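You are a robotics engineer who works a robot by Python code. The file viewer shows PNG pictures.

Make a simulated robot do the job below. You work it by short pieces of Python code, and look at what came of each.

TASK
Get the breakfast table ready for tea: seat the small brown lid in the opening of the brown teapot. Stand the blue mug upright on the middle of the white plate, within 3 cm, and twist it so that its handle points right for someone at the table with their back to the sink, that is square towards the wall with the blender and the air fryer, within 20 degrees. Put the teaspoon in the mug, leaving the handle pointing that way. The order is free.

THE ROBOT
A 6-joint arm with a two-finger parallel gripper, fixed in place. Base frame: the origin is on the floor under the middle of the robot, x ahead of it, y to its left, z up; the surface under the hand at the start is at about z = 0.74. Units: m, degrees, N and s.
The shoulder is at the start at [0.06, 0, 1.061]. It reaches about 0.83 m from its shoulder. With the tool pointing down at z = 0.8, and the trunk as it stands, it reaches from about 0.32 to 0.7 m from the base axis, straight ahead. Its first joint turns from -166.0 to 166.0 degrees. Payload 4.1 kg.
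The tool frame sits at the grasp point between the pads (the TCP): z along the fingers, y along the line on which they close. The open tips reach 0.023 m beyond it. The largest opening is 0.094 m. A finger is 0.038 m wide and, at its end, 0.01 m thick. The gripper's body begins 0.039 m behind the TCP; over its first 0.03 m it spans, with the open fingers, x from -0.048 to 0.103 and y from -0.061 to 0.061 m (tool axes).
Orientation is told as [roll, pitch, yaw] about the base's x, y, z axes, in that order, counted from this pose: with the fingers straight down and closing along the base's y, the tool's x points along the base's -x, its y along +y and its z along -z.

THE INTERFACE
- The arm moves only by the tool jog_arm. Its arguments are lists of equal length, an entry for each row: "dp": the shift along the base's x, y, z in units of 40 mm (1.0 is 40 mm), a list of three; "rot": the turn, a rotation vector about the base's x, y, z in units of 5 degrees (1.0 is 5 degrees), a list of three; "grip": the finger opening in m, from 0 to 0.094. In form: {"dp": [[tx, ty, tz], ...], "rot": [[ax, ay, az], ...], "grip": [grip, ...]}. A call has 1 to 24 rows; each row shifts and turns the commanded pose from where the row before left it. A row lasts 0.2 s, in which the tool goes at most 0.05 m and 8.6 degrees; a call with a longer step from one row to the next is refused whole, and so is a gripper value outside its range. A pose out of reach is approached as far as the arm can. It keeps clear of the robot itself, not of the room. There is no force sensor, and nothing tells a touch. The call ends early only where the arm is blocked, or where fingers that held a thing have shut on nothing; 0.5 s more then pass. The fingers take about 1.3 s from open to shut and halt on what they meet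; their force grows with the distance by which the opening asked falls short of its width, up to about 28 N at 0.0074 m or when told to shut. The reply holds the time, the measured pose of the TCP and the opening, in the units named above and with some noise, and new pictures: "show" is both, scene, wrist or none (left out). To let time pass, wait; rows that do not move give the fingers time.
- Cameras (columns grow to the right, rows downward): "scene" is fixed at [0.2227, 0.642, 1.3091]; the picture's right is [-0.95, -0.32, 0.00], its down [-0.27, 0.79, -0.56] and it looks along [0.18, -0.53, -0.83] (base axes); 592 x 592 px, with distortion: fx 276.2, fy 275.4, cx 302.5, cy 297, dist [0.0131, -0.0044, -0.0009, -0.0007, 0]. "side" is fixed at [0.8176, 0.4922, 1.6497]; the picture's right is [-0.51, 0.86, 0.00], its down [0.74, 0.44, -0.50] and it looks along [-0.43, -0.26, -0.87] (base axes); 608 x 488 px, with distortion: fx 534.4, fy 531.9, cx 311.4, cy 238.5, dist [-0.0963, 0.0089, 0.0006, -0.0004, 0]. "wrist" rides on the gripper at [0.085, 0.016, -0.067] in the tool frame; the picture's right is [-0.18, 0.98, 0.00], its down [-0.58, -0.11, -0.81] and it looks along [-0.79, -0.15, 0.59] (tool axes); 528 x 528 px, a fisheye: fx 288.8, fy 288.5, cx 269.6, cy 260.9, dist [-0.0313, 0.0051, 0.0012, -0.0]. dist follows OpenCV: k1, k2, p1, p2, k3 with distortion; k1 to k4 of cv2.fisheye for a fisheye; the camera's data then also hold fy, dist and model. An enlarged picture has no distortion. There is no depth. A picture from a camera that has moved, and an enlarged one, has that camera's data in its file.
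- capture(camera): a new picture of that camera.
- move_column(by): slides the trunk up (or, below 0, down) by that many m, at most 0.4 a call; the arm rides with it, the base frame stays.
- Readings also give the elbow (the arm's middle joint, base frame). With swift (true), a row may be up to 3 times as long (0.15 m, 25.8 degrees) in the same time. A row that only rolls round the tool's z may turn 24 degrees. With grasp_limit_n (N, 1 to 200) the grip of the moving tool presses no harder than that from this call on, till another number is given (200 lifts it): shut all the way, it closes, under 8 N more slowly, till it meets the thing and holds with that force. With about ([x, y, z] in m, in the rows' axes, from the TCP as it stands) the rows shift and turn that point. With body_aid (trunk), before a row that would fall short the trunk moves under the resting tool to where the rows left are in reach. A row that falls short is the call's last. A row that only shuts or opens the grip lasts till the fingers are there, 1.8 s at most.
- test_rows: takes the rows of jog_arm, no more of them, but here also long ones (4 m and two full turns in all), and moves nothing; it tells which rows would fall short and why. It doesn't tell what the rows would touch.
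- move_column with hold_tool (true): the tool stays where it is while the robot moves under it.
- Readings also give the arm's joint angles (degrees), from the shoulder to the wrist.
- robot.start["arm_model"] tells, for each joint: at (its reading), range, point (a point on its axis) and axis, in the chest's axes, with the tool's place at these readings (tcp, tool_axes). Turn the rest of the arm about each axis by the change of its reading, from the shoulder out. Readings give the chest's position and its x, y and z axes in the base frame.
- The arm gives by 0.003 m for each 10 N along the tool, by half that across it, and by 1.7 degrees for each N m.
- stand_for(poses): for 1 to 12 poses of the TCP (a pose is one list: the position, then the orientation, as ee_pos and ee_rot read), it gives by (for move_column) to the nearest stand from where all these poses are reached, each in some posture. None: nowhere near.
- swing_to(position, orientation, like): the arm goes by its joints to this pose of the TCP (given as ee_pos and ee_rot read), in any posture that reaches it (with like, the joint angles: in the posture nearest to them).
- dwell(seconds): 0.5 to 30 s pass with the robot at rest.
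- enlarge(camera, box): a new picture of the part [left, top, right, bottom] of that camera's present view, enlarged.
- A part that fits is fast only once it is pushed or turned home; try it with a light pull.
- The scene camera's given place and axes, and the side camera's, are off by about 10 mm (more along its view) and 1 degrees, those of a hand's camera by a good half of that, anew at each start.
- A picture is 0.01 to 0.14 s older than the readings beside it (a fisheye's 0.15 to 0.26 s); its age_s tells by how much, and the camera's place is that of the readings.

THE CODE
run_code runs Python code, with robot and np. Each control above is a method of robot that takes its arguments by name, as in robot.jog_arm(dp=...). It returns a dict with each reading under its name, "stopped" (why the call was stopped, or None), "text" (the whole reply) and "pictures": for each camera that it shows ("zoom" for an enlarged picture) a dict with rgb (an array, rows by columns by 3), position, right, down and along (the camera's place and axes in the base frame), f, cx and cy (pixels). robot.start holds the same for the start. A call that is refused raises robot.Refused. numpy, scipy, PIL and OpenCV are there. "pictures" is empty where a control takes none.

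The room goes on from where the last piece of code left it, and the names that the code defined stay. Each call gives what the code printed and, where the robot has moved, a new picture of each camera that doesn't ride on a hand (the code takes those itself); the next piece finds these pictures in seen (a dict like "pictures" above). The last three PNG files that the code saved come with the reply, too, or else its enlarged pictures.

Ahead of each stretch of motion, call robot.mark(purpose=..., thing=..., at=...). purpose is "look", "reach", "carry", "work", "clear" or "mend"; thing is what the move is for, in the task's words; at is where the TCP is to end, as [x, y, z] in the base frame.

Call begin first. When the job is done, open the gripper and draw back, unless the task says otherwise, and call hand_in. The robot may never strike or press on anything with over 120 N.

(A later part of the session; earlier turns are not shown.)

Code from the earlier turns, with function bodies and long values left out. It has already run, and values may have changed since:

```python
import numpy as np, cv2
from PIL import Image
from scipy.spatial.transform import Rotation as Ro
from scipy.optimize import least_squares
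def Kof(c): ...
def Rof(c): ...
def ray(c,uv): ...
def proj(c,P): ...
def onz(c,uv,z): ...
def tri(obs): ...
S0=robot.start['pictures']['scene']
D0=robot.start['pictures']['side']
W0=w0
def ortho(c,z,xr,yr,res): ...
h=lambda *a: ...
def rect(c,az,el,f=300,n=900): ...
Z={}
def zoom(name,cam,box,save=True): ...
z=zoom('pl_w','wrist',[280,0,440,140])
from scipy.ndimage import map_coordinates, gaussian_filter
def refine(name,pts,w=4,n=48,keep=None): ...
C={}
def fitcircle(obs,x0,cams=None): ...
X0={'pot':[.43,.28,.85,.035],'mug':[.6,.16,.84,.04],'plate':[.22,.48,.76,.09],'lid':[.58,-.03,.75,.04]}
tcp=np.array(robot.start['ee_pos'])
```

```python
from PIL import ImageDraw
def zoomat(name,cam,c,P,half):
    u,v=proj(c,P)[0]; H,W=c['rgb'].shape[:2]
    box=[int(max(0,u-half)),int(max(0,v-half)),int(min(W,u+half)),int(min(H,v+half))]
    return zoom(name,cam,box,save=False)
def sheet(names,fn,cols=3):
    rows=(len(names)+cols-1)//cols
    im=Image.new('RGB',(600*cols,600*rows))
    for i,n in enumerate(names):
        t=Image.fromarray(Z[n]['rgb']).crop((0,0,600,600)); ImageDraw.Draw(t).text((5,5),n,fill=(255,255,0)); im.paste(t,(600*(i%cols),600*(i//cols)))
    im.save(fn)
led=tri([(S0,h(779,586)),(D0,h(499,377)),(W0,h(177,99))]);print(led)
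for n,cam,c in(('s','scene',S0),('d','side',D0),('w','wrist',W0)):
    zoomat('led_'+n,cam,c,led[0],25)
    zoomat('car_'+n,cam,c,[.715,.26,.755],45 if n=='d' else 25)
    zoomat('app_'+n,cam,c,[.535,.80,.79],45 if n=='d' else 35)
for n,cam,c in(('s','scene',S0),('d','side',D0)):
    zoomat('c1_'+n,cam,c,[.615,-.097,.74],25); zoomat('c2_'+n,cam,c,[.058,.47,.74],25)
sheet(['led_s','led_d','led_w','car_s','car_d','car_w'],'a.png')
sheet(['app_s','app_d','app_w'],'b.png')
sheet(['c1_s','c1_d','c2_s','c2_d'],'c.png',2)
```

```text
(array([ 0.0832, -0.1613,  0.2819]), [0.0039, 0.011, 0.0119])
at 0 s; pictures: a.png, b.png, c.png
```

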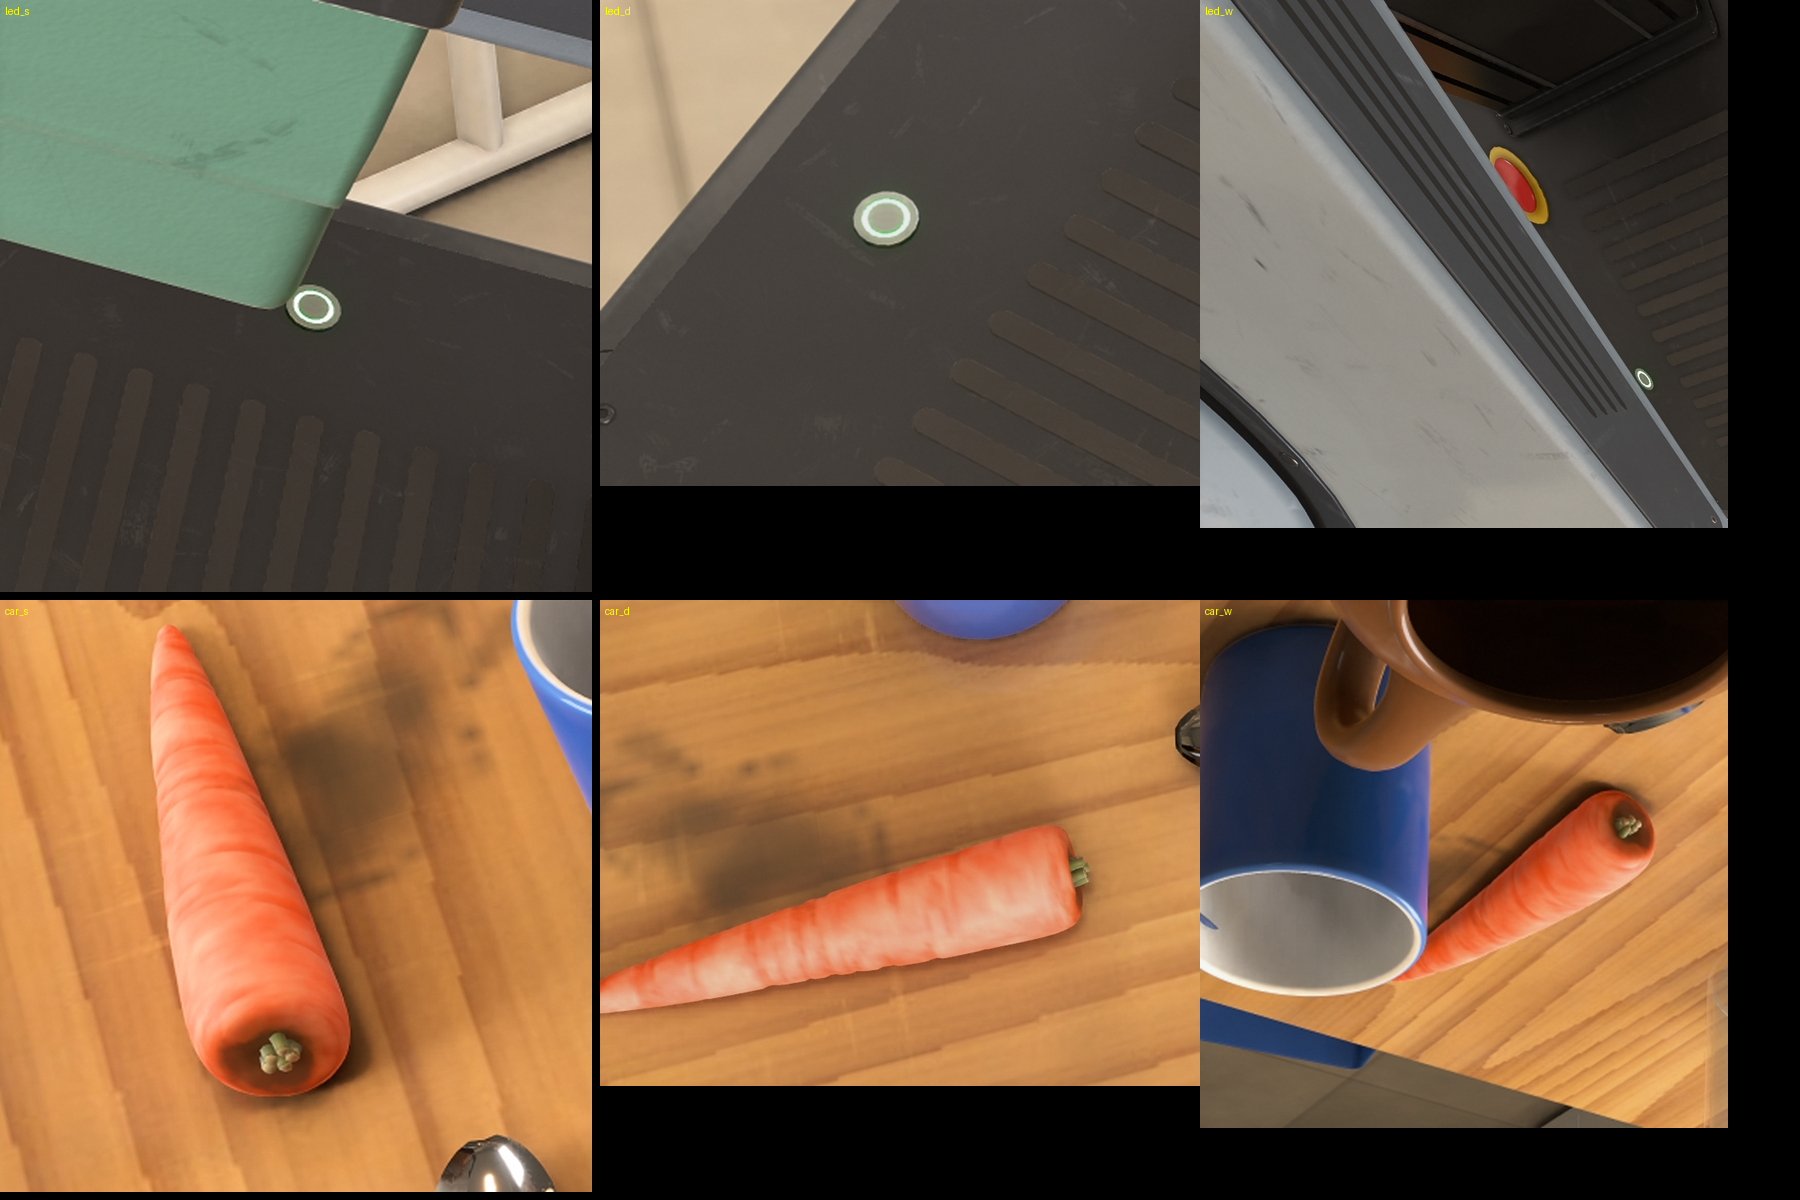

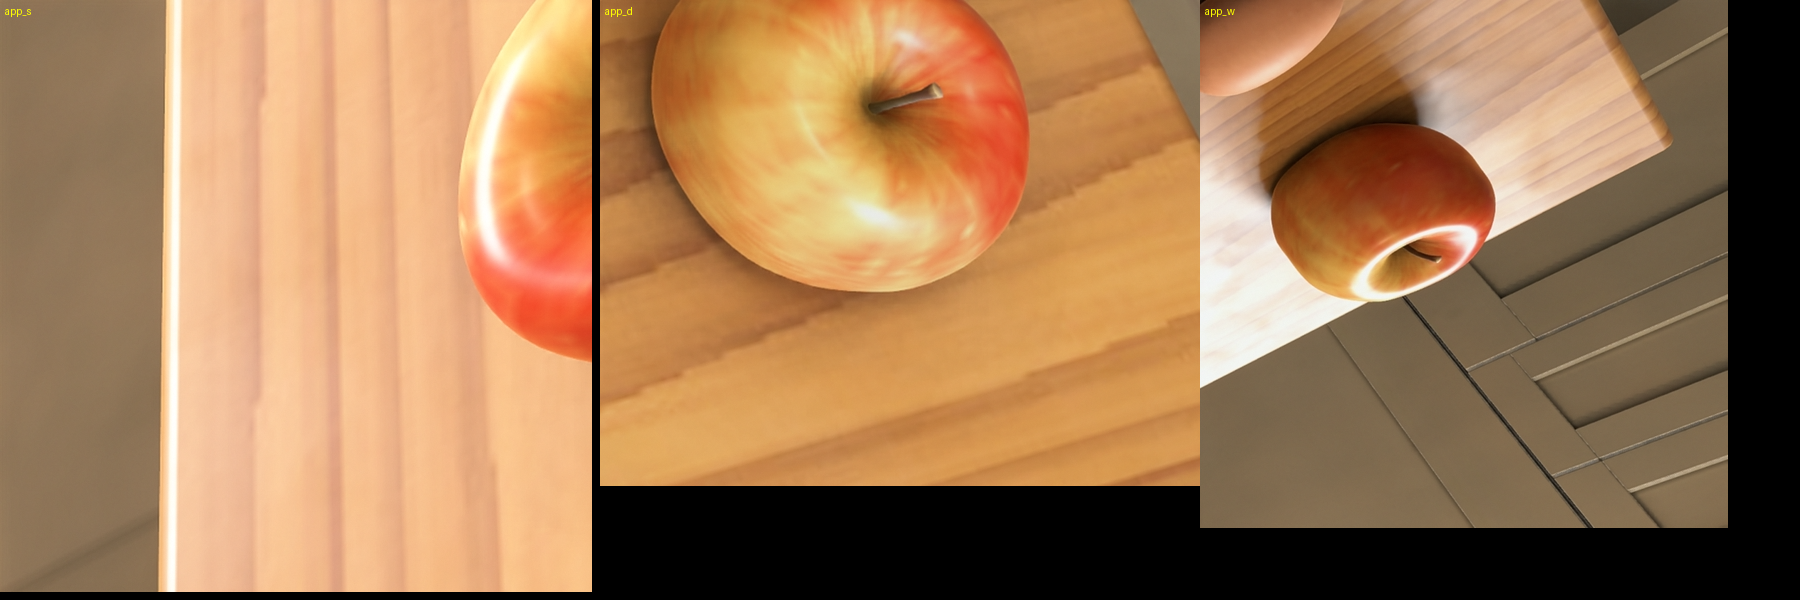

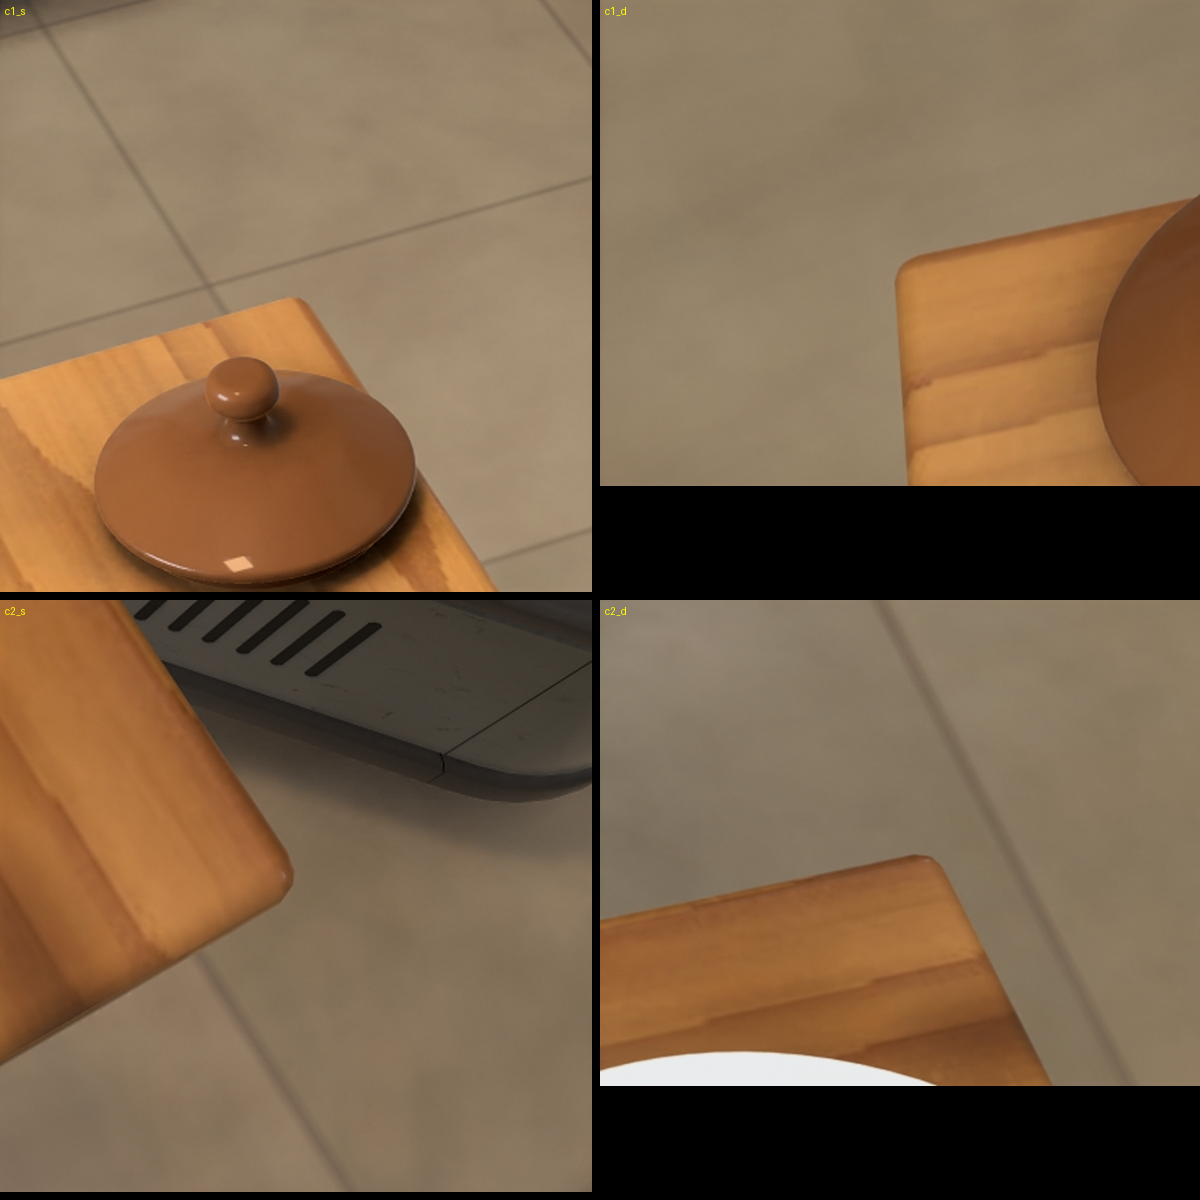

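```python
zoom('app_s','scene',[75,470,150,540],False)
zoom('fl_w','wrist',[90,195,230,375],False);zoom('fr_w','wrist',[320,170,470,370],False)
sheet(['app_s','fl_w','fr_w'],'a.png')
```

```text
at 0 s; pictures: a.png
```

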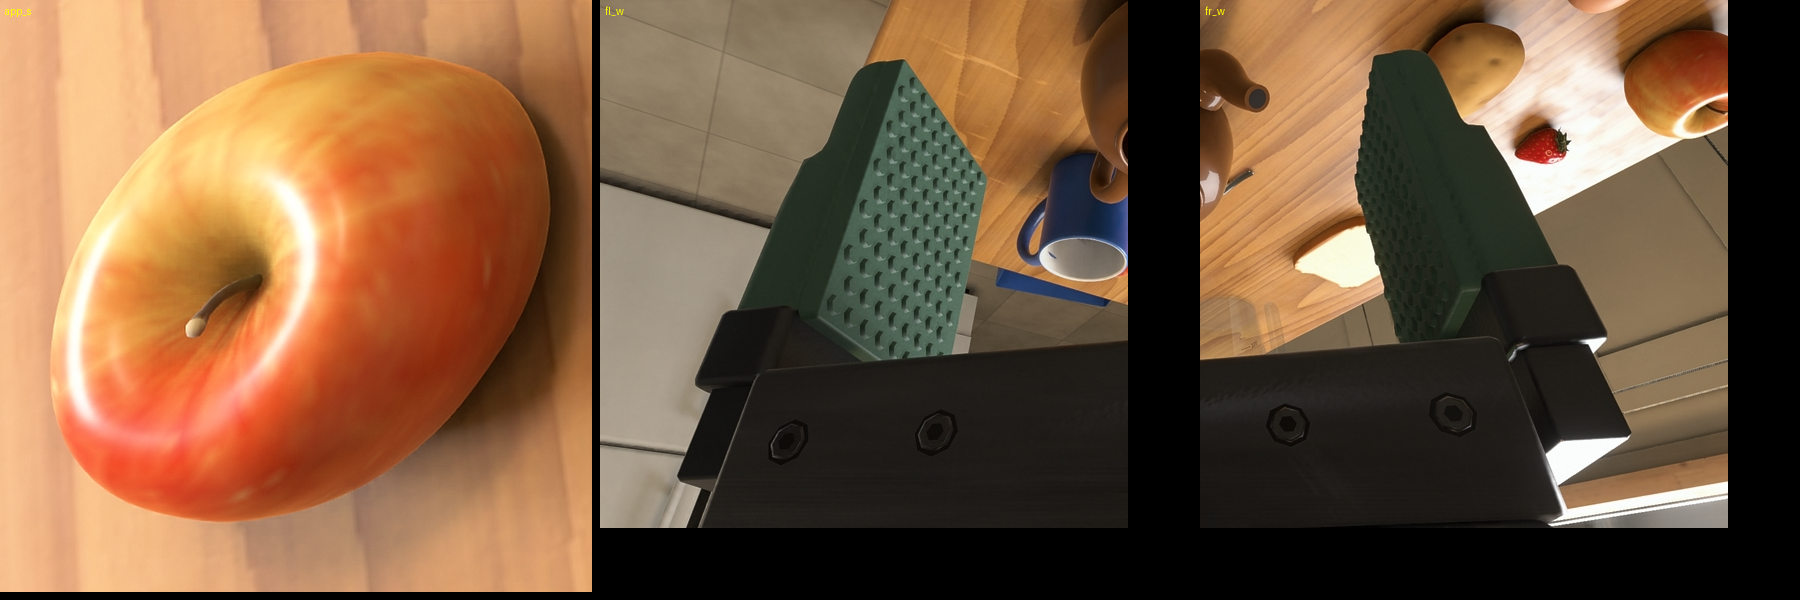

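```python
RT0=np.diag([-1.,1,-1])
def toolR(rpy): return Ro.from_euler('xyz',rpy,degrees=True).as_matrix()@RT0
POSE={'0':(np.array(robot.start['ee_pos']),toolR(robot.start['ee_rot']))}
# tcp consistent with wrist picture
print(W0['position']-POSE['0'][1]@[0.085,0.016,-0.067],POSE['0'][0])
POSE['0']=(np.array([0.2117,0.3936,1.0709]),RT0)
PT={'knob':{'lid_d':(274,188),'lid_s':(289.5,212)},
 'spout':{'pot_d':(513,152),'pot_s':(413,520),'pot_w':(453,174)},
 'spend':{'sp_d':(540,213),'sp_s':(338,531),'pot_w':(445,323)},
 'sptip':{'sp_d':(55,248),'sp_s':(277,74)},
 'led':{'led_s':(313.5,307),'led_d':(286,217.5),'led_w':(444,379)},
 'car':{'car_s':(280,459),'car_d':(488,270),'car_w':(431,226)},
 'app':{'app_s':(195,328),'app_d':(337,91),'app_w':(239,260)},
 'mark':{'mug_d':(228,188),'mug_s':(311,140),'mug_w':(198,372)},
 'c1':{'c1_s':(298,298),'c1_d':(301,263)},'c2':{'c2_s':(290,280),'c2_d':(333,259)}}
# tool points: (pose, picture, uv, function of tool params, sigma mm)
TP0=np.array([.018,.047,.023, .026,.043,.024,-.048, .012,.066,-.025]); TPs=np.array([.001,.0007,.001,.01,.01,.01,.01,.005,.005,.01])
TO=[('0','fl_w',(305,60),lambda t:[t[0],-t[1],t[2]],.4),('0','fl_w',(387,180),lambda t:[-t[0],-t[1],t[2]],.4),
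('0','fr_w',(174,57),lambda t:[t[0],t[1],t[2]],.4),('0','fr_w',(156,178),lambda t:[-t[0],t[1],t[2]],.5),
('0','g_d',(104,320),lambda t:[-t[0],-t[1],t[2]],.8),('0','g_d',(377,437),lambda t:[-t[0],t[1],t[2]],.8),
('0','fl_w',(188,442),lambda t:[t[3],-t[4],t[6]],.3),('0','fl_w',(336,432),lambda t:[t[3],-t[5],t[6]],.3),
('0','fr_w',(88,424),lambda t:[t[3],t[5],t[6]],.3),('0','fr_w',(253,414),lambda t:[t[3],t[4],t[6]],.3),
('0','g_d',(165,181),lambda t:[-t[3],-t[4],t[6]],.6),('0','g_d',(219,203),lambda t:[-t[3],-t[5],t[6]],.6),
('0','g_d',(353,258),lambda t:[-t[3],t[5],t[6]],.6),('0','g_d',(410,282),lambda t:[-t[3],t[4],t[6]],.6),
('0','g_s',(247,321),lambda t:[-t[7],t[8],t[9]],.5),('0','g_s',(365,350),lambda t:[t[7],t[8],t[9]],.5),
('0','g_s',(149,475),lambda t:[-.019,.056,.0225],1.2),('0','g_s',(340,525),lambda t:[.019,.056,.0225],1.2)]
CI={'s':0,'d':1,'w':2}
CAL=np.zeros((3,6))
def corr(c,k,cal=None):
    cal=CAL if cal is None else cal
    v=cal[CI[k]]; R=Rof(c); u,_,vt=np.linalg.svd(R); R=u@vt
    R2=Ro.from_rotvec(v[:3]).as_matrix()@R
    o=dict(c); o['position']=c['position']+v[3:]@R; o['right'],o['down'],o['along']=R2; return o
def cz(n): return corr(Z[n],n[-1])
PLANE=[]
def BA(verbose=True):
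    global CAL,SOL
    pn=list(PT); cn=list(C)
    x0=np.concatenate([CAL.ravel(),TP0,[.74]]+[tri([(cz(n),uv) for n,uv in PT[p].items()])[0] for p in pn]+[fitcircle(C[k],X0[k],{n:cz(n) for n in C[k]})[0] for k in cn])
    used=set([n for p in PT.values() for n in p]+[n for p in C.values() for n in p]+[t[1] for t in TO])
    nt=len(TP0)
    def un(x):
        i=18+nt+1; return x[:18].reshape(3,6),x[18:18+nt],x[18+nt],dict(zip(pn,x[i:i+3*len(pn)].reshape(-1,3))),dict(zip(cn,x[i+3*len(pn):].reshape(-1,4)))
    def perp(c,uv,P):
        d=ray(c,uv)[0]; v=P-c['position']; return (v-d*(v@d))*1000
    def f(x,rep=False):
        cal,t,zt,P,Cc=un(x); cams={n:corr(Z[n],n[-1],cal) for n in used}; r=[]
        sg=np.array([[.012]*3+[.007,.007,.012]]*2+[[.007]*3+[.004,.004,.006]])
        r.append((cal/sg).ravel()); r.append((t-TP0)/TPs); r.append([(zt-.74)/.006])
        for p in pn:
            for n,uv in PT[p].items():
                e=perp(cams[n],uv,P[p]); r.append(e/(1.5 if p in('c1','c2') else .6))
                if rep: print(p,n,round(np.linalg.norm(e),2),end='; ')
        for p in('c1','c2'): r.append([(P[p][2]+.0015-zt)/.0015])
        for p in PLANE: r.append([(P[p][2]-zt)/.0005])
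        for k in cn:
            for n,uv in C[k].items():
                e=(np.linalg.norm(onz(cams[n],uv,Cc[k][2])[:,:2]-Cc[k][:2],axis=1)-Cc[k][3])*1000; r.append(e/1.3)
                if rep: print(k,n,round(np.sqrt(np.mean(e**2)),2),end='; ')
        for ps,n,uv,fn,s in TO:
            e=perp(cams[n],uv,POSE[ps][0]+POSE[ps][1]@np.array(fn(t))); r.append(e/s)
            if rep: print('tool',n,round(np.linalg.norm(e),2),end='; ')
        return np.concatenate(r)
    s=least_squares(f,x0,x_scale=.001,max_nfev=15); cal,t,zt,P,Cc=un(s.x); CAL=cal.copy()
    sd=un(np.sqrt(np.diag(np.linalg.inv(s.jac.T@s.jac))))
    if verbose:
        f(s.x,True); print('\ncal',np.c_[np.degrees(cal[:,:3]),cal[:,3:]*1000],'\ntool',t,'table',zt,sd[2])
        for p in P: print(p,P[p],sd[3][p])
        for p in Cc: print(p,Cc[p],sd[4][p])
    SOL=dict(t=t,zt=zt,P=P,C=Cc)
BA()
```

```text
[0.2114 0.3941 1.0708] [0.2122 0.3938 1.0709]
knob lid_d 0.09; knob lid_s 0.09; spout pot_d 0.06; spout pot_s 0.06; spout pot_w 0.02; spend sp_d 0.46; spend sp_s 0.6; spend pot_w 0.69; sptip sp_d 0.02; sptip sp_s 0.02; led led_s 0.31; led led_d 0.16; led led_w 0.2; car car_s 0.44; car car_d 0.7; car car_w 0.65; app app_s 0.43; app app_d 0.54; app app_w 0.55; mark mug_d 0.14; mark mug_s 0.16; mark mug_w 0.04; c1 c1_s 0.83; c1 c1_d 0.68; c2 c2_s 0.44; c2 c2_d 0.53; pot pot_d 0.8; pot pot_s 0.51; pot pot_w 1.37; mug mug_d 0.13; mug mug_s 0.38; mug mug_w 0.5; plate pl_d 0.3; plate pl_s 0.23; plate pl_w 0.16; lid lid_d 0.44; lid lid_s 0.67; tool fl_w 0.1; tool fl_w 0.67; tool fr_w 0.11; tool fr_w 0.91; tool g_d 0.21; tool g_d 0.35; tool fl_w 0.04; tool fl_w 0.03; tool fr_w 0.08; tool fr_w 0.02; tool g_d 0.17; tool g_d 0.17; tool g_d 0.29; tool g_d 0.14; tool g_s 0.02; tool g_s 0.02; tool g_s 0.55; tool g_s 0.38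; 
cal [[  0.3042   0.1663   0.1384  -6.9054   4.9553  -5.6408]
 [  0.9029  -0.3974   0.2955   1.5957 -10.4903  18.253 ]
 [  0.4169   0.1693  -0.3283  -0.1105  -3.7994  -7.6276]] 
tool [ 0.018   0.047   0.0228  0.0262  0.0387  0.0212 -0.047   0.0098  0.0636 -0.0341] table 0.7455457848610192 0.003211520132700926
knob [0.5897 0.0138 0.7824] [0.0035 0.0034 0.0026]
spout [0.3701 0.434  0.8577] [0.0015 0.0008 0.0017]
spend [0.5593 0.4346 0.7498] [0.003  0.0014 0.0025]
sptip [0.6395 0.3238 0.7582] [0.0036 0.0017 0.0026]
led [ 0.0834 -0.1534  0.2703] [0.0028 0.0054 0.0074]
car [0.6884 0.3233 0.7652] [0.004  0.0018 0.0025]
app [0.4896 0.7754 0.8141] [0.0026 0.0032 0.0022]
mark [0.6209 0.1983 0.8274] [0.0035 0.0021 0.0021]
c1 [ 0.6164 -0.0736  0.7447] [0.0039 0.0045 0.0032]
c2 [0.0666 0.4806 0.7438] [0.0023 0.0016 0.0033]
pot [0.4555 0.348  0.8579 0.0375] [0.0021 0.001  0.0016 0.0003]
mug [0.6122 0.2314 0.8423 0.0375] [0.0033 0.0019 0.0019 0.0003]
plate [0.2342 0.5152 0.7651 0.0977] [0.0009 0.0012 0.0023 0.0008]
lid [0.5899 0.0135 0.7566 0.0424] [0.0035 0.0034 0.0027 0.0004]
at 0 s; pictures: none, as the robot has not moved
```

```python
from scipy.interpolate import PchipInterpolator
ST={'p':np.array(POSE['0'][0]),'R':Ro.identity(),'g':0.094,'last':robot.start}
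def Rz(a): return Ro.from_euler('z',a,degrees=True)
def plan(wps,rot=None,grip=None,v=0.042,w=7.5,rwin=(0,1),nmin=2,p0=None,R0=None,gwin=0):
    """smooth path through wps; rot: function s->Rotation, or end Rotation"""
    p0=ST['p'] if p0 is None else np.array(p0); R0=ST['R'] if R0 is None else R0
    P=np.vstack([p0]+[np.array(q,float) for q in wps]); d=np.r_[0,np.cumsum(np.linalg.norm(np.diff(P,axis=0),axis=1)+1e-6)]
    sp=PchipInterpolator(d/d[-1],P)
    if rot is None: rf=lambda s:R0
    elif isinstance(rot,Ro):
        rv=(rot*R0.inv()).as_rotvec(); rf=lambda s:Ro.from_rotvec(rv*s)*R0
    else: rf=rot
    for n in range(nmin,80):
        k=np.arange(n)+.5; vel=np.minimum(1,np.minimum(k+.3,n-k+.1)/2.2); s=np.r_[0,np.cumsum(vel)]/vel.sum()
        Q=sp(np.clip(s,0,1)); Rs=[rf(float(np.clip((x-rwin[0])/(rwin[1]-rwin[0]),0,1))) for x in s]
        dp=np.diff(Q,axis=0); dr=np.array([(Rs[i+1]*Rs[i].inv()).as_rotvec(degrees=True) for i in range(n)])
        if np.linalg.norm(dp,axis=1).max()<=v and np.linalg.norm(dr,axis=1).max()<=w: break
    g=ST['g'] if grip is None else grip
    return dict(dp=(dp/.04).tolist(),rot=(dr/5).tolist(),grip=[g if x>=gwin else ST['g'] for x in s[1:]]),Q,Rs
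def go(pl,**kw):
    rows,Q,Rs=pl; n=len(rows['dp'])
    for i in range(0,n,24):
        r=robot.jog_arm(**{k:v[i:i+24] for k,v in rows.items()},**kw)
        if r['stopped']: break
    ST.update(p=Q[-1].copy(),R=Rs[-1],g=rows['grip'][-1],last=r)
    print(n,'rows; stopped',r['stopped'],'t',r['time'],'pos',r['ee_pos'],'aim',Q[-1],'rot',r['ee_rot'],'gap',r['finger_gap'],'J',r['joint angles'])
    return r
def grip(g,**kw):
    r=robot.jog_arm(dp=[[0,0,0]],rot=[[0,0,0]],grip=[g],**kw); ST.update(g=g,last=r)
    print('stopped',r['stopped'],'t',r['time'],'pos',r['ee_pos'],'rot',r['ee_rot'],'gap',r['finger_gap']); return r
Rsp=Rz(-46)*Ro.from_euler('y',60,degrees=True)
print(Rsp.apply([0,0,-1]),Rsp.as_euler('xyz',degrees=True))
poses=[[.59,.0135,.795,0,0,35],[.4555,.348,.895,0,0,75],[.4555,.348,.96,0,0,75],[.612,.231,.825,0,0,100],[.612,.231,.95,0,0,100],[.45,.36,1.03,0,0,30],[.234,.515,.83,0,0,-51],[.56,.43,.768,0,0,-54],[.23,.52,.89,0,60,-46],[.23,.52,1.0,0,60,-46]]
print(robot.stand_for(poses=poses)['text'])
pl=plan([[.59,.0135,.86]],Rz(35),grip=0.05)
print(len(pl[0]['dp']),robot.test_rows(**pl[0])['text'])
# room axis
a=SOL['P']['c2']-SOL['P']['c1'];print('table edge az',np.degrees(np.arctan2(a[1],a[0])))
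b=onz(corr(S0,'s'),h(251,365,396,332,412,336,550,302),0);print([np.degrees(np.arctan2(*(b[i]-b[i+1])[1::-1])) for i in(0,2)])
```

```text
[-0.6016  0.623  -0.5   ] [  0.  60. -46.]
by: None
16 every row is in reach
table edge az 134.7744575499102
[np.float64(42.917156988395746), np.float64(44.10944762121883)]
at 0 s; pictures: scene, side
```

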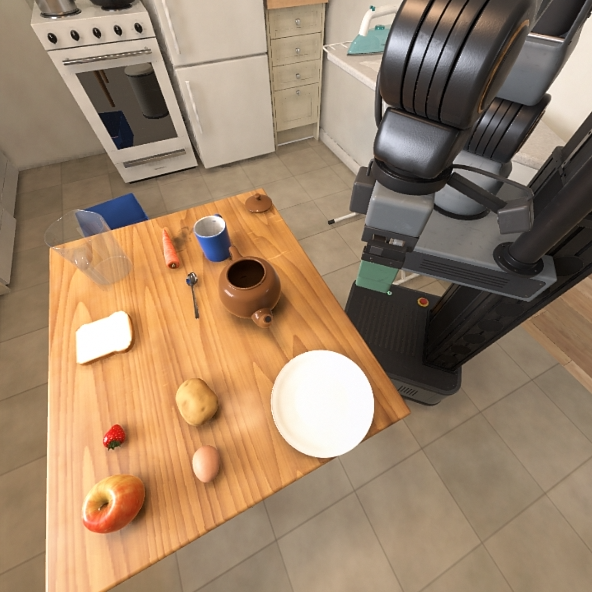

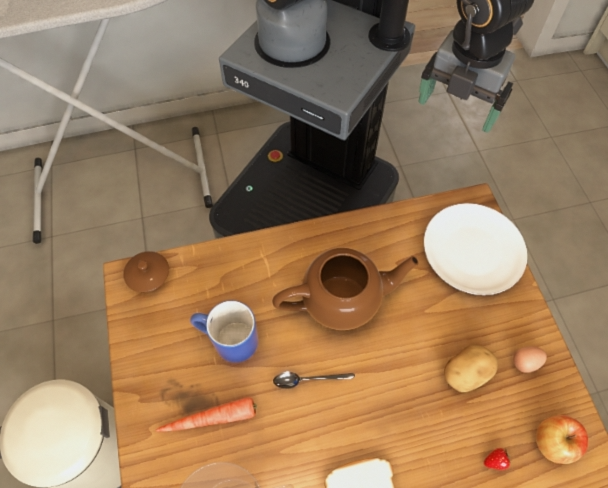

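```python
for p in poses: print(p,robot.stand_for(poses=[p])['text'])
AM=robot.start['arm_model']
def fk(q,chest=np.array([0,0,1.061]),pts=False):
    R=np.eye(3);t=np.zeros(3);out=[]
    for i in range(7):
        pt=np.array(AM['point'][i]); out.append(R@pt+t+chest)
        if i==2: continue
        Ri=Ro.from_rotvec(np.array(AM['axis'][i])*np.radians(q[i]-AM['at'][i])).as_matrix()
        t=t+R@(pt-Ri@pt); R=R@Ri
    p=R@AM['tcp']+t+chest; Rt=R@np.array(AM['tool_axes']).T
    return (p,Rt,np.array(out)) if pts else (p,Rt)
def ik(p,R,q0,chest=np.array([0,0,1.061])):
    Rt=R.as_matrix()@RT0
    def f(q):
        a,b=fk(q,chest); return np.r_[(a-p)*10,Ro.from_matrix(b@Rt.T).as_rotvec(),q[2],(q-q0)*1e-5]
    s=least_squares(f,np.array(q0,float)); return s.x,np.linalg.norm(s.fun[:6])
q=np.array(AM['at'])
for p in poses:
    q,e=ik(np.array(p[:3]),Ro.from_euler('xyz',p[3:],degrees=True),q); print(p,q.round(1),round(e,4))
```

```text
[0.59, 0.0135, 0.795, 0, 0, 35] by: -0.1
[0.4555, 0.348, 0.895, 0, 0, 75] by: 0.0
[0.4555, 0.348, 0.96, 0, 0, 75] by: 0.0
[0.612, 0.231, 0.825, 0, 0, 100] by: 0.0
[0.612, 0.231, 0.95, 0, 0, 100] by: 0.0
[0.45, 0.36, 1.03, 0, 0, 30] by: 0.0
[0.234, 0.515, 0.83, 0, 0, -51] by: 0.0
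[0.56, 0.43, 0.768, 0, 0, -54] by: None
[0.23, 0.52, 0.89, 0, 60, -46] by: 0.0
[0.23, 0.52, 1.0, 0, 60, -46] by: 0.0
[0.59, 0.0135, 0.795, 0, 0, 35] [ -1.5  56.8  -0.   82.   -0.   41.2 -33.5] 0.0
[0.4555, 0.348, 0.895, 0, 0, 75] [-41.4  44.4  -0.   85.2  -0.   50.4 -33.6] 0.0
[0.4555, 0.348, 0.96, 0, 0, 75] [-41.4  38.2   0.   83.6  -0.   58.2 -33.6] 0.0
[0.612, 0.231, 0.825, 0, 0, 100] [-22.7  65.2  -0.   58.6  -0.   56.2 -77.3] 0.0
[0.612, 0.231, 0.95, 0, 0, 100] [-22.7  53.4   0.   58.3  -0.   68.3 -77.3] 0.0
[0.45, 0.36, 1.03, 0, 0, 30] [-42.7  34.1   0.   77.9  -0.   68.1  12.7] 0.0
[0.234, 0.515, 0.83, 0, 0, -51] [-71.3  54.4  -0.   79.2  -0.   46.4 122.4] 0.0
[0.56, 0.43, 0.768, 0, 0, -54] [-40.7  93.6   0.   12.8  -0.   69.5  94.7] 0.0834
[0.23, 0.52, 0.89, 0, 60, -46] [-56.   51.2  -0.   92.6  79.9  59.4  42.3] 0.0
[0.23, 0.52, 1.0, 0, 60, -46] [-56.   37.6   0.   94.2  73.4  62.1  55.5] 0.0
at 0 s; pictures: scene, side
```

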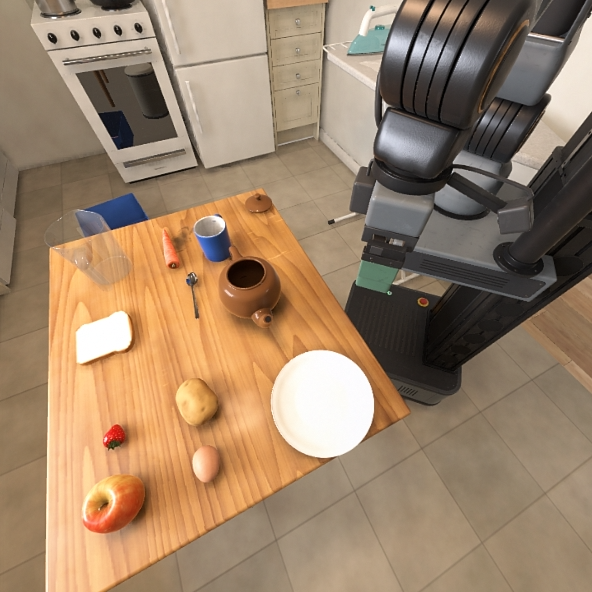

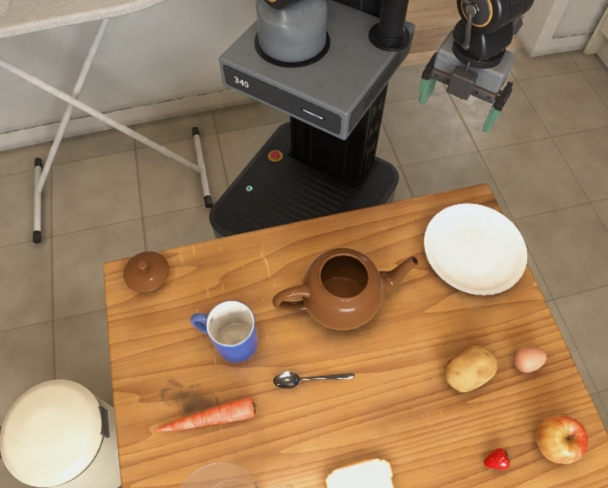

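```python
def test(seq):
    p=ST['p'];R=ST['R'];dp=[];dr=[]
    for q,Rq in seq:
        dp.append(((np.array(q)-p)/.04).tolist()); dr.append(((Rq*R.inv()).as_rotvec(degrees=True)/5).tolist()); p=np.array(q);R=Rq
    return robot.test_rows(dp=dp,rot=dr,grip=[ST['g']]*len(dp))['text']
print(test([([.59,.0135,.86],Rz(35)),([.59,.0135,.79],Rz(35)),([.57,.05,.93],Rz(40)),([.4555,.348,.95],Rz(75)),([.4555,.348,.89],Rz(75)),([.4555,.348,.96],Rz(75)),([.612,.231,.92],Rz(100)),([.612,.231,.82],Rz(100)),([.612,.231,1.0],Rz(100)),([.234,.515,1.0],Rz(-51)),([.234,.515,.82],Rz(-51))]))
def Rspoon(th,al=0,psi=-54): return Rz(psi)*Ro.from_euler('x',th,degrees=True)*Ro.from_euler('y',-al,degrees=True)
tip=np.array([.565,.4265,.747])
for th in (4,5,6,7,8,10,12):
    R=Rspoon(th); p=tip-R.apply([0,0,-1])*.023
    q,e=ik(p,R,np.array([-41,70,0,45,0,60,95.]))
    print(th,R.apply([0,0,-1]),q.round(1),round(e,4),test([(p+[-.02,-.02,.15],R),(p,R)]))
```

```text
every row is in reach
4 [ 0.0564  0.041  -0.9976] [-40.3  93.5   0.   12.8  -0.3  68.7  94.4] 0.0212 would fall short: row 2 (row 2: the arm is stretched; short by 0.01 m and 0.0 degrees; the last pose is in reach with the trunk moved by -0.05 m; with body_aid the robot looks for a place from which the rows are in reach)
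5 [ 0.0705  0.0512 -0.9962] [-40.3  93.5   0.   12.8  -0.4  68.5  94.4] 0.0042 every row is in reach
6 [ 0.0846  0.0614 -0.9945] [-40.3  88.4  -0.   22.8  -0.5  62.8  94.5] 0.0 every row is in reach
7 [ 0.0986  0.0716 -0.9925] [-40.4  85.7   0.   28.1  -0.6  59.2  94.6] 0.0 every row is in reach
8 [ 0.1126  0.0818 -0.9903] [-40.4  83.8   0.   32.   -0.7  56.3  94.7] 0.0 every row is in reach
10 [ 0.1405  0.1021 -0.9848] [-40.4  80.9  -0.   38.   -1.   51.2  95. ] 0.0 every row is in reach
12 [ 0.1682  0.1222 -0.9781] [-40.5  78.6   0.   42.7  -1.3  46.7  95.3] 0.0 every row is in reach
at 0 s; pictures: scene, side
```

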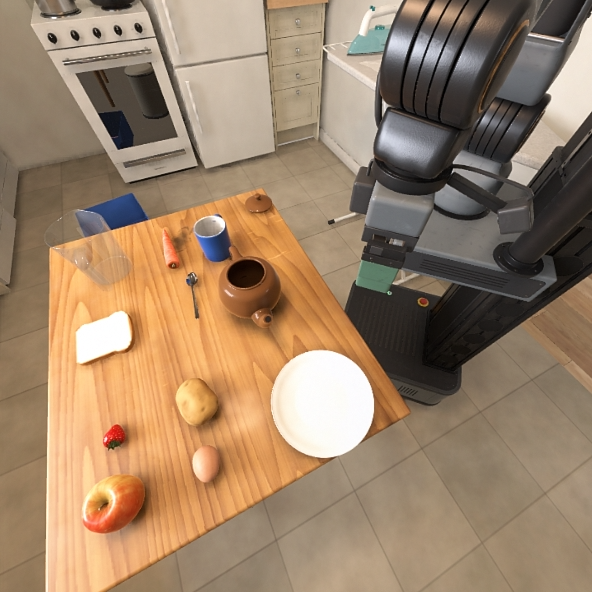

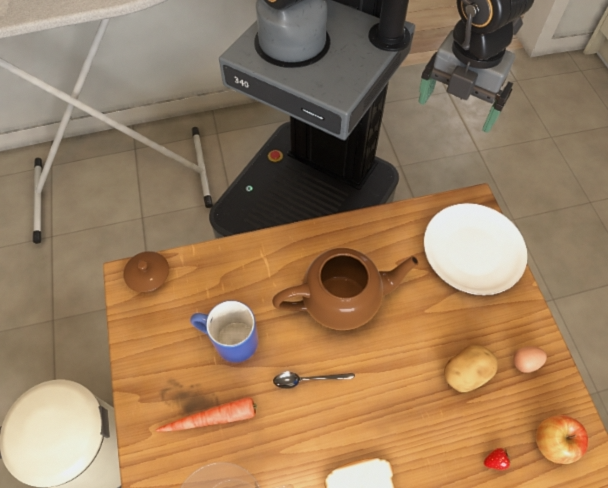

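```python
robot.mark(purpose='reach',thing='small brown lid',at=[.59,.0135,.796])
r=go(plan([[.45,.19,.99],[.59,.0135,.85]],Rz(60),grip=0.05),show='wrist')
def snap(tag):
    c=robot.capture(camera='wrist')['pictures']['wrist']; Z['full'+tag+'_w']=c
    # tool pose from the picture's own camera data
    Rc0=Rof(W0); Rt=Rof(c).T@Rc0@RT0; u,_,vt=np.linalg.svd(Rt); Rt=u@vt
    off=RT0.T@(W0['position']-POSE['0'][0]); POSE[tag]=(c['position']-Rt@off,Rt)
    print('pose',tag,POSE[tag][0],Ro.from_matrix(Rt@RT0).as_euler('xyz',degrees=True))
    Image.fromarray(c['rgb']).resize((1056,1056),Image.LANCZOS).save('w.png'); return corr(c,'w')
W1=snap('1'); Sc=corr(S0,'s');Dc=corr(D0,'d')
zoomat('lid1_w','wrist',W1,[.59,.0135,.765],85); zoomat('g1_d','side',Dc,[.59,.0135,.87],50); zoomat('g1_s','scene',Sc,[.59,.0135,.87],35)
sheet(['lid1_w','g1_d','g1_s'],'a.png')
print(proj(cz('lid1_w'),SOL['P']['knob']))
```

```text
17 rows; stopped None t 4.0 pos [0.5902, 0.0123, 0.85] aim [0.59   0.0135 0.85  ] rot [0.1, -0.3, 60.1] gap 0.0504 J [-1.1, 50.1, 0.0, 83.7, 0.4, 46.1, -59.3]
pose 1 [0.5908 0.0118 0.8495] [ 0.1583 -0.3706 60.2773]
[[266.6671 355.29  ]]
at 4 s; pictures: scene, side, w.png, a.png
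```

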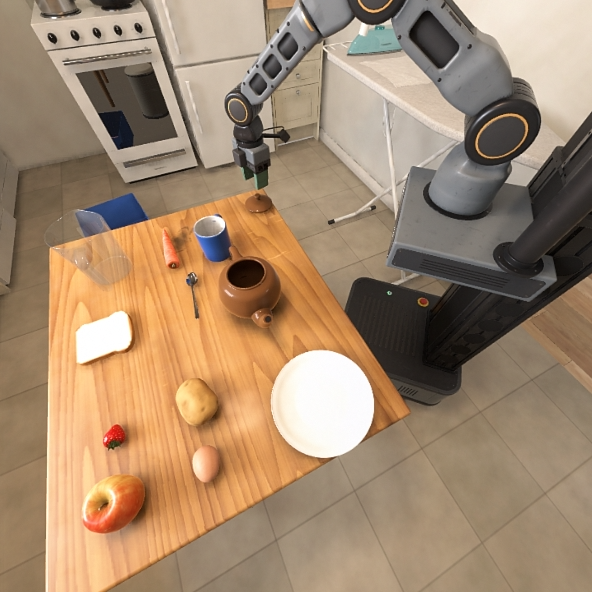

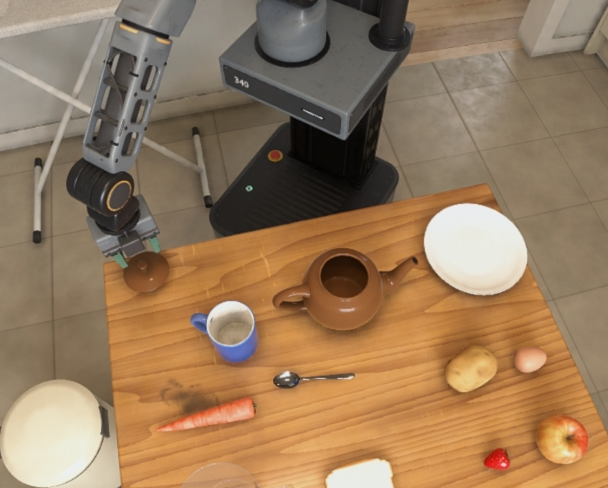

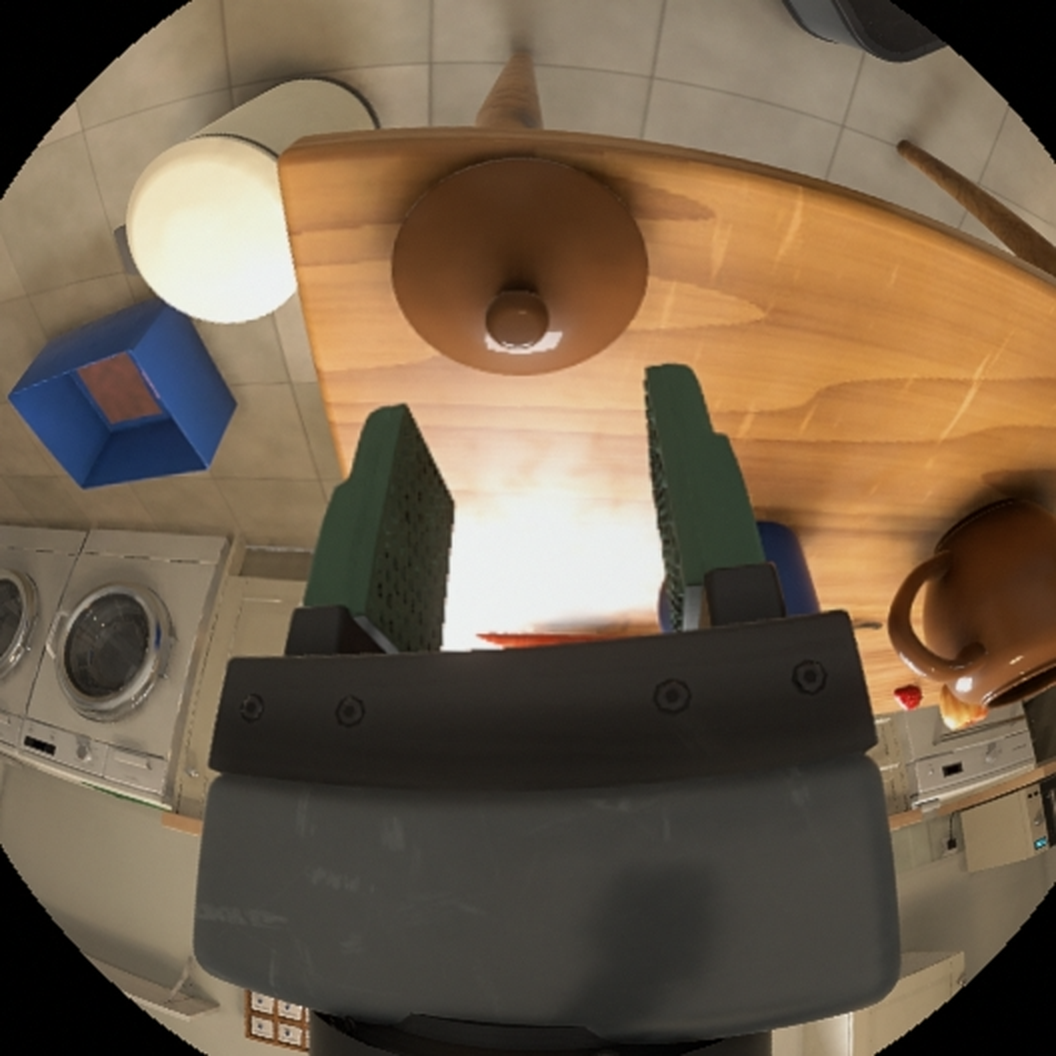

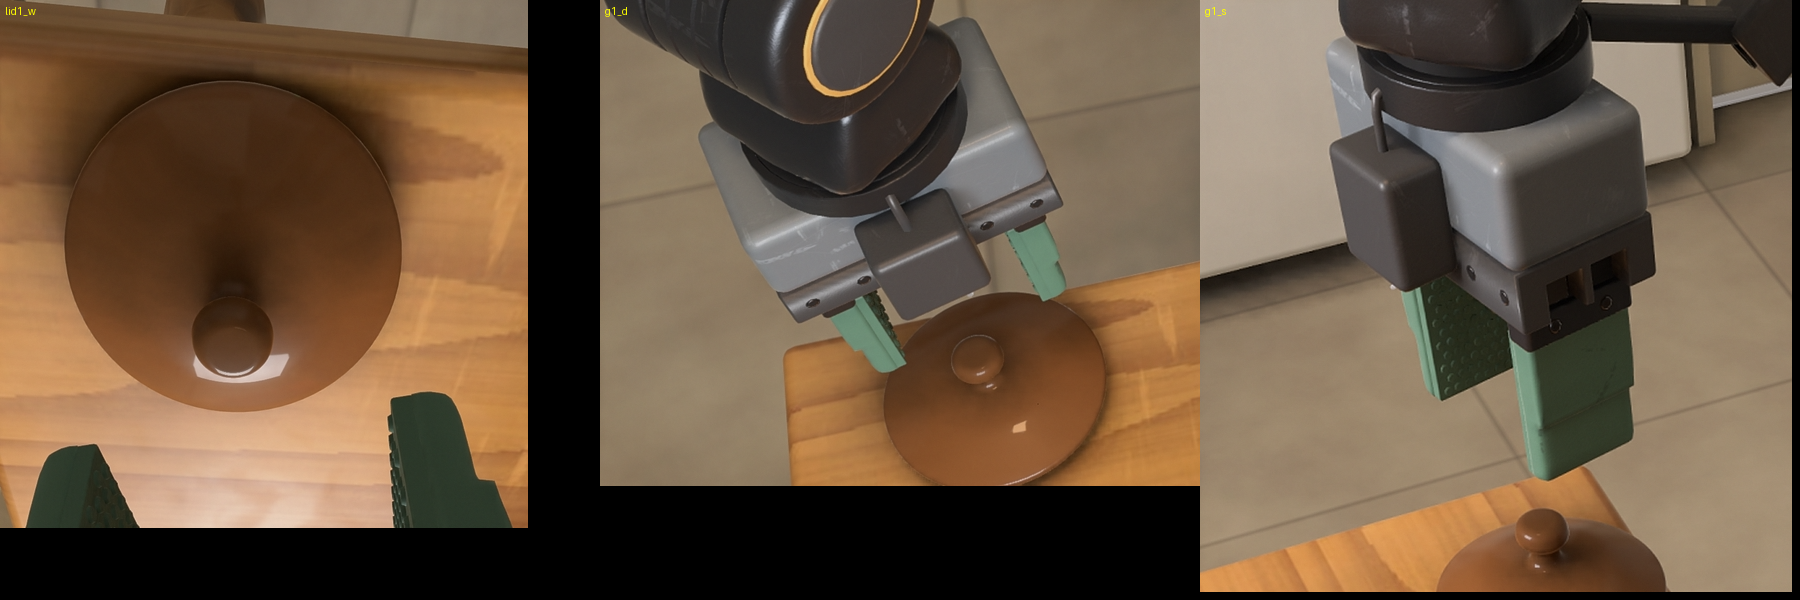

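```python
print(Z['lid1_w']['position'],Z['full1_w']['position'],Z['lid1_w']['along'],Z['full1_w']['along'])
import re
def tagof(n):
    m=re.search(r'(\d+)_w$',n); return m.group(1) if m else '0'
PC={}
def posecorr(tag,pc):
    p,R=POSE[tag]; v=pc.get(tag,np.zeros(6)); dR=Ro.from_rotvec(v[:3]).as_matrix(); return p+v[3:],dR@R
OFF=RT0.T@(W0['position']-POSE['0'][0]); RC=Rof(W0)@RT0
def camof(n,cal=None,pc=None):
    c=Z[n]
    if n[-1]=='w':
        p,R=posecorr(tagof(n),PC if pc is None else pc); c=dict(c); c['position']=p+R@OFF; c['right'],c['down'],c['along']=RC@R.T
    return corr(c,n[-1],cal)
cz=camof
CW={}
def BA(verbose=True,sp=.0006,sr=.2):
    global CAL,SOL,PC
    pn=list(PT); cn=list(C); tags=list(POSE)
    x0=np.concatenate([CAL.ravel(),TP0,[.74]]+[PC.get(t,np.zeros(6)) for t in tags]+[tri([(cz(n),uv) for n,uv in PT[p].items()])[0] for p in pn]+[fitcircle(C[k],X0[k],{n:cz(n) for n in C[k]})[0] for k in cn])
    used=set([n for p in PT.values() for n in p]+[n for p in C.values() for n in p]+[t[1] for t in TO])
    nt=len(TP0)
    def un(x):
        j=18+nt+1; i=j+6*len(tags); return x[:18].reshape(3,6),x[18:18+nt],x[18+nt],dict(zip(pn,x[i:i+3*len(pn)].reshape(-1,3))),dict(zip(cn,x[i+3*len(pn):].reshape(-1,4))),dict(zip(tags,x[j:i].reshape(-1,6)))
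    def perp(c,uv,P):
        d=ray(c,uv)[0]; v=P-c['position']; return (v-d*(v@d))*1000
    def f(x,rep=False):
        cal,t,zt,P,Cc,pc=un(x); cams={n:camof(n,cal,pc) for n in used}; r=[]
        sg=np.array([[.012]*3+[.007,.007,.012]]*2+[[.007]*3+[.004,.004,.006]])
        r.append((cal/sg).ravel()); r.append((t-TP0)/TPs); r.append([(zt-.74)/.006])
        for k in tags: r.append(pc[k]/np.array([np.radians(sr)]*3+[sp]*3))
        for p in pn:
            for n,uv in PT[p].items():
                e=perp(cams[n],uv,P[p]); r.append(e/(1.5 if p in('c1','c2') else .6))
                if rep: print(p,n,round(np.linalg.norm(e),2),end='; ')
        for p in('c1','c2'): r.append([(P[p][2]+.0015-zt)/.0015])
        for p in PLANE: r.append([(P[p][2]-zt)/.0003])
        for k in cn:
            for n,uv in C[k].items():
                e=(np.linalg.norm(onz(cams[n],uv,Cc[k][2])[:,:2]-Cc[k][:2],axis=1)-Cc[k][3])*1000; r.append(e/CW.get(k,2.))
                if rep: print(k,n,round(np.sqrt(np.mean(e**2)),2),end='; ')
        PP={k:posecorr(k,pc) for k in tags}
        for ps,n,uv,fn,s in TO:
            e=perp(cams[n],uv,PP[ps][0]+PP[ps][1]@np.array(fn(t))); r.append(e/s)
            if rep: print('tool',n,round(np.linalg.norm(e),2),end='; ')
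        return np.concatenate(r)
    s=least_squares(f,x0,x_scale=.001,max_nfev=10); cal,t,zt,P,Cc,pc=un(s.x); CAL=cal.copy(); PC=pc
    sd=un(np.sqrt(np.diag(np.linalg.inv(s.jac.T@s.jac))))
    if verbose:
        f(s.x,True); print('\ncal',np.c_[np.degrees(cal[:,:3]),cal[:,3:]*1000],'\ntool',t,'table',zt,sd[2])
        for p in pc: print('pose',p,np.degrees(pc[p][:3]),pc[p][3:]*1000)
        for p in P: print(p,P[p],sd[3][p])
        for p in Cc: print(p,Cc[p],sd[4][p])
    SOL=dict(t=t,zt=zt,P=P,C=Cc)
CW.update(pot=5,lid=3)
PT['knob']['lid1_w']=(232,336.5)
C['lid']['lid1_w']=refine('lid1_w',[(65,245),(232,81),(402,252),(236,412),(115,128),(352,130),(355,364),(115,363)])
PT['c1']['full1_w']=tuple(h(281,153)[0])
TO+=[('1','g1_d',(213,303),lambda t:[-t[3],-t[4],t[6]],.6),('1','g1_d',(264,280),lambda t:[-t[3],-t[5],t[6]],.6),
('1','g1_d',(387,226),lambda t:[-t[3],t[5],t[6]],.6),('1','g1_d',(436.5,203.5),lambda t:[-t[3],t[4],t[6]],.6),
('1','g1_s',(271,273),lambda t:[-t[3],t[5],t[6]],.6),('1','g1_s',(305,297),lambda t:[-t[3],t[4],t[6]],.6),
('1','g1_d',(306,365),lambda t:[-t[0],-.0252,t[2]],.8),('1','g1_d',(444,302),lambda t:[-t[0],.0252,t[2]],.8),
('1','g1_s',(243,400),lambda t:[-t[0],-.0252,t[2]],.8)]
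BA()
```

```text
[ 0.5341 -0.0546  0.9159] [ 0.5341 -0.0546  0.9159] [ 0.5225  0.6179 -0.5876] [ 0.5225  0.6179 -0.5876]
knob lid_d 0.07; knob lid_s 0.06; knob lid1_w 0.08; spout pot_d 0.11; spout pot_s 0.1; spout pot_w 0.09; spend sp_d 0.37; spend sp_s 0.52; spend pot_w 0.6; sptip sp_d 0.01; sptip sp_s 0.01; led led_s 0.28; led led_d 0.1; led led_w 0.23; car car_s 0.35; car car_d 0.75; car car_w 0.62; app app_s 0.28; app app_d 0.21; app app_w 0.26; mark mug_d 0.04; mark mug_s 0.2; mark mug_w 0.17; c1 c1_s 0.94; c1 c1_d 0.31; c1 full1_w 0.84; c2 c2_s 0.11; c2 c2_d 0.14; pot pot_d 0.93; pot pot_s 0.6; pot pot_w 1.55; mug mug_d 0.23; mug mug_s 0.5; mug mug_w 0.48; plate pl_d 0.22; plate pl_s 0.23; plate pl_w 0.19; lid lid_d 0.49; lid lid_s 0.65; lid lid1_w 0.24; tool fl_w 0.01; tool fl_w 0.6; tool fr_w 0.07; tool fr_w 1.0; tool g_d 0.29; tool g_d 0.13; tool fl_w 0.04; tool fl_w 0.04; tool fr_w 0.04; tool fr_w 0.04; tool g_d 0.04; tool g_d 0.1; tool g_d 0.24; tool g_d 0.2; tool g_s 0.06; tool g_s 0.1; tool g_s 0.9; tool g_s 0.74; tool g1_d 0.18; tool g1_d 0.22; tool g1_d 0.13; tool g1_d 0.17; tool g1_s 0.16; tool g1_s 0.14; tool g1_d 1.13; tool g1_d 1.14; tool g1_s 0.37; 
cal [[  0.41    -0.0439   0.4141  -9.4666   5.1391 -11.1778]
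 [  0.6646  -0.3893   0.4526  -1.3419  -4.0485   5.9283]
 [  0.0363   0.1499  -0.2722  -0.1399  -2.524   -9.6524]] 
tool [ 0.0182  0.0477  0.0225  0.0262  0.0392  0.0215 -0.0484  0.01    0.0627 -0.0337] table 0.7394772714484263 0.0022520320277739678
pose 0 [-0.0815 -0.0197  0.0473] [ 0.124  -0.1105 -0.0932]
pose 1 [-0.0356 -0.0842  0.0193] [-0.1513  0.0692  0.0942]
knob [0.5951 0.0075 0.776 ] [0.0008 0.0008 0.0013]
spout [0.3713 0.4346 0.854 ] [0.0008 0.0007 0.0012]
spend [0.5631 0.4355 0.7429] [0.0011 0.0008 0.0014]
sptip [0.645  0.3231 0.7512] [0.001  0.0009 0.0016]
led [ 0.0773 -0.1652  0.256 ] [0.0018 0.0032 0.0041]
car [0.6947 0.3226 0.7577] [0.001  0.0008 0.0015]
app [0.492  0.7818 0.8086] [0.0015 0.0012 0.0018]
mark [0.6267 0.1954 0.8215] [0.0008 0.0008 0.0013]
c1 [ 0.6218 -0.0809  0.738 ] [0.0013 0.0015 0.002 ]
c2 [0.0613 0.4809 0.7379] [0.0021 0.0017 0.0025]
pot [0.4582 0.3474 0.8535 0.0381] [0.001  0.0009 0.0014 0.0005]
mug [0.6178 0.2291 0.8366 0.0381] [0.0008 0.0007 0.0012 0.0002]
plate [0.2326 0.5168 0.7606 0.0994] [0.0011 0.001  0.0013 0.0003]
lid [0.5952 0.0077 0.7501 0.0431] [0.0008 0.0008 0.0013 0.0003]
at 4 s; pictures: none, as the robot has not moved
```

```python
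ST['p']=np.array([0.5904,0.0122,0.8498])
robot.mark(purpose='reach',thing='small brown lid',at=[.5951,.0076,.7905])
r=go(plan([[.5945,.008,.815],[.5951,.0076,.7905]],grip=0.036,v=0.022))
W2=snap('2'); Sc=corr(S0,'s');Dc=corr(D0,'d')
zoomat('lid2_w','wrist',W2,[.595,.0075,.765],105); zoomat('g2_d','side',Dc,[.595,.0075,.79],40); zoomat('g2_s','scene',Sc,[.595,.0075,.79],25)
sheet(['lid2_w','g2_d','g2_s'],'w.png')
print(proj(cz('lid2_w'),SOL['P']['knob']))
```

```text
5 rows; stopped None t 5.5 pos [0.5951, 0.008, 0.7904] aim [0.5951 0.0076 0.7905] rot [0.1, -0.3, 60.1] gap 0.0365 J [-0.8, 58.1, 0.0, 80.3, 0.4, 41.6, -59.7]
pose 2 [0.5965 0.009  0.7902] [ 0.0826 -0.2924 60.3009]
[[265.7528 327.2182]]
at 5 s; pictures: scene, side, w.png
```

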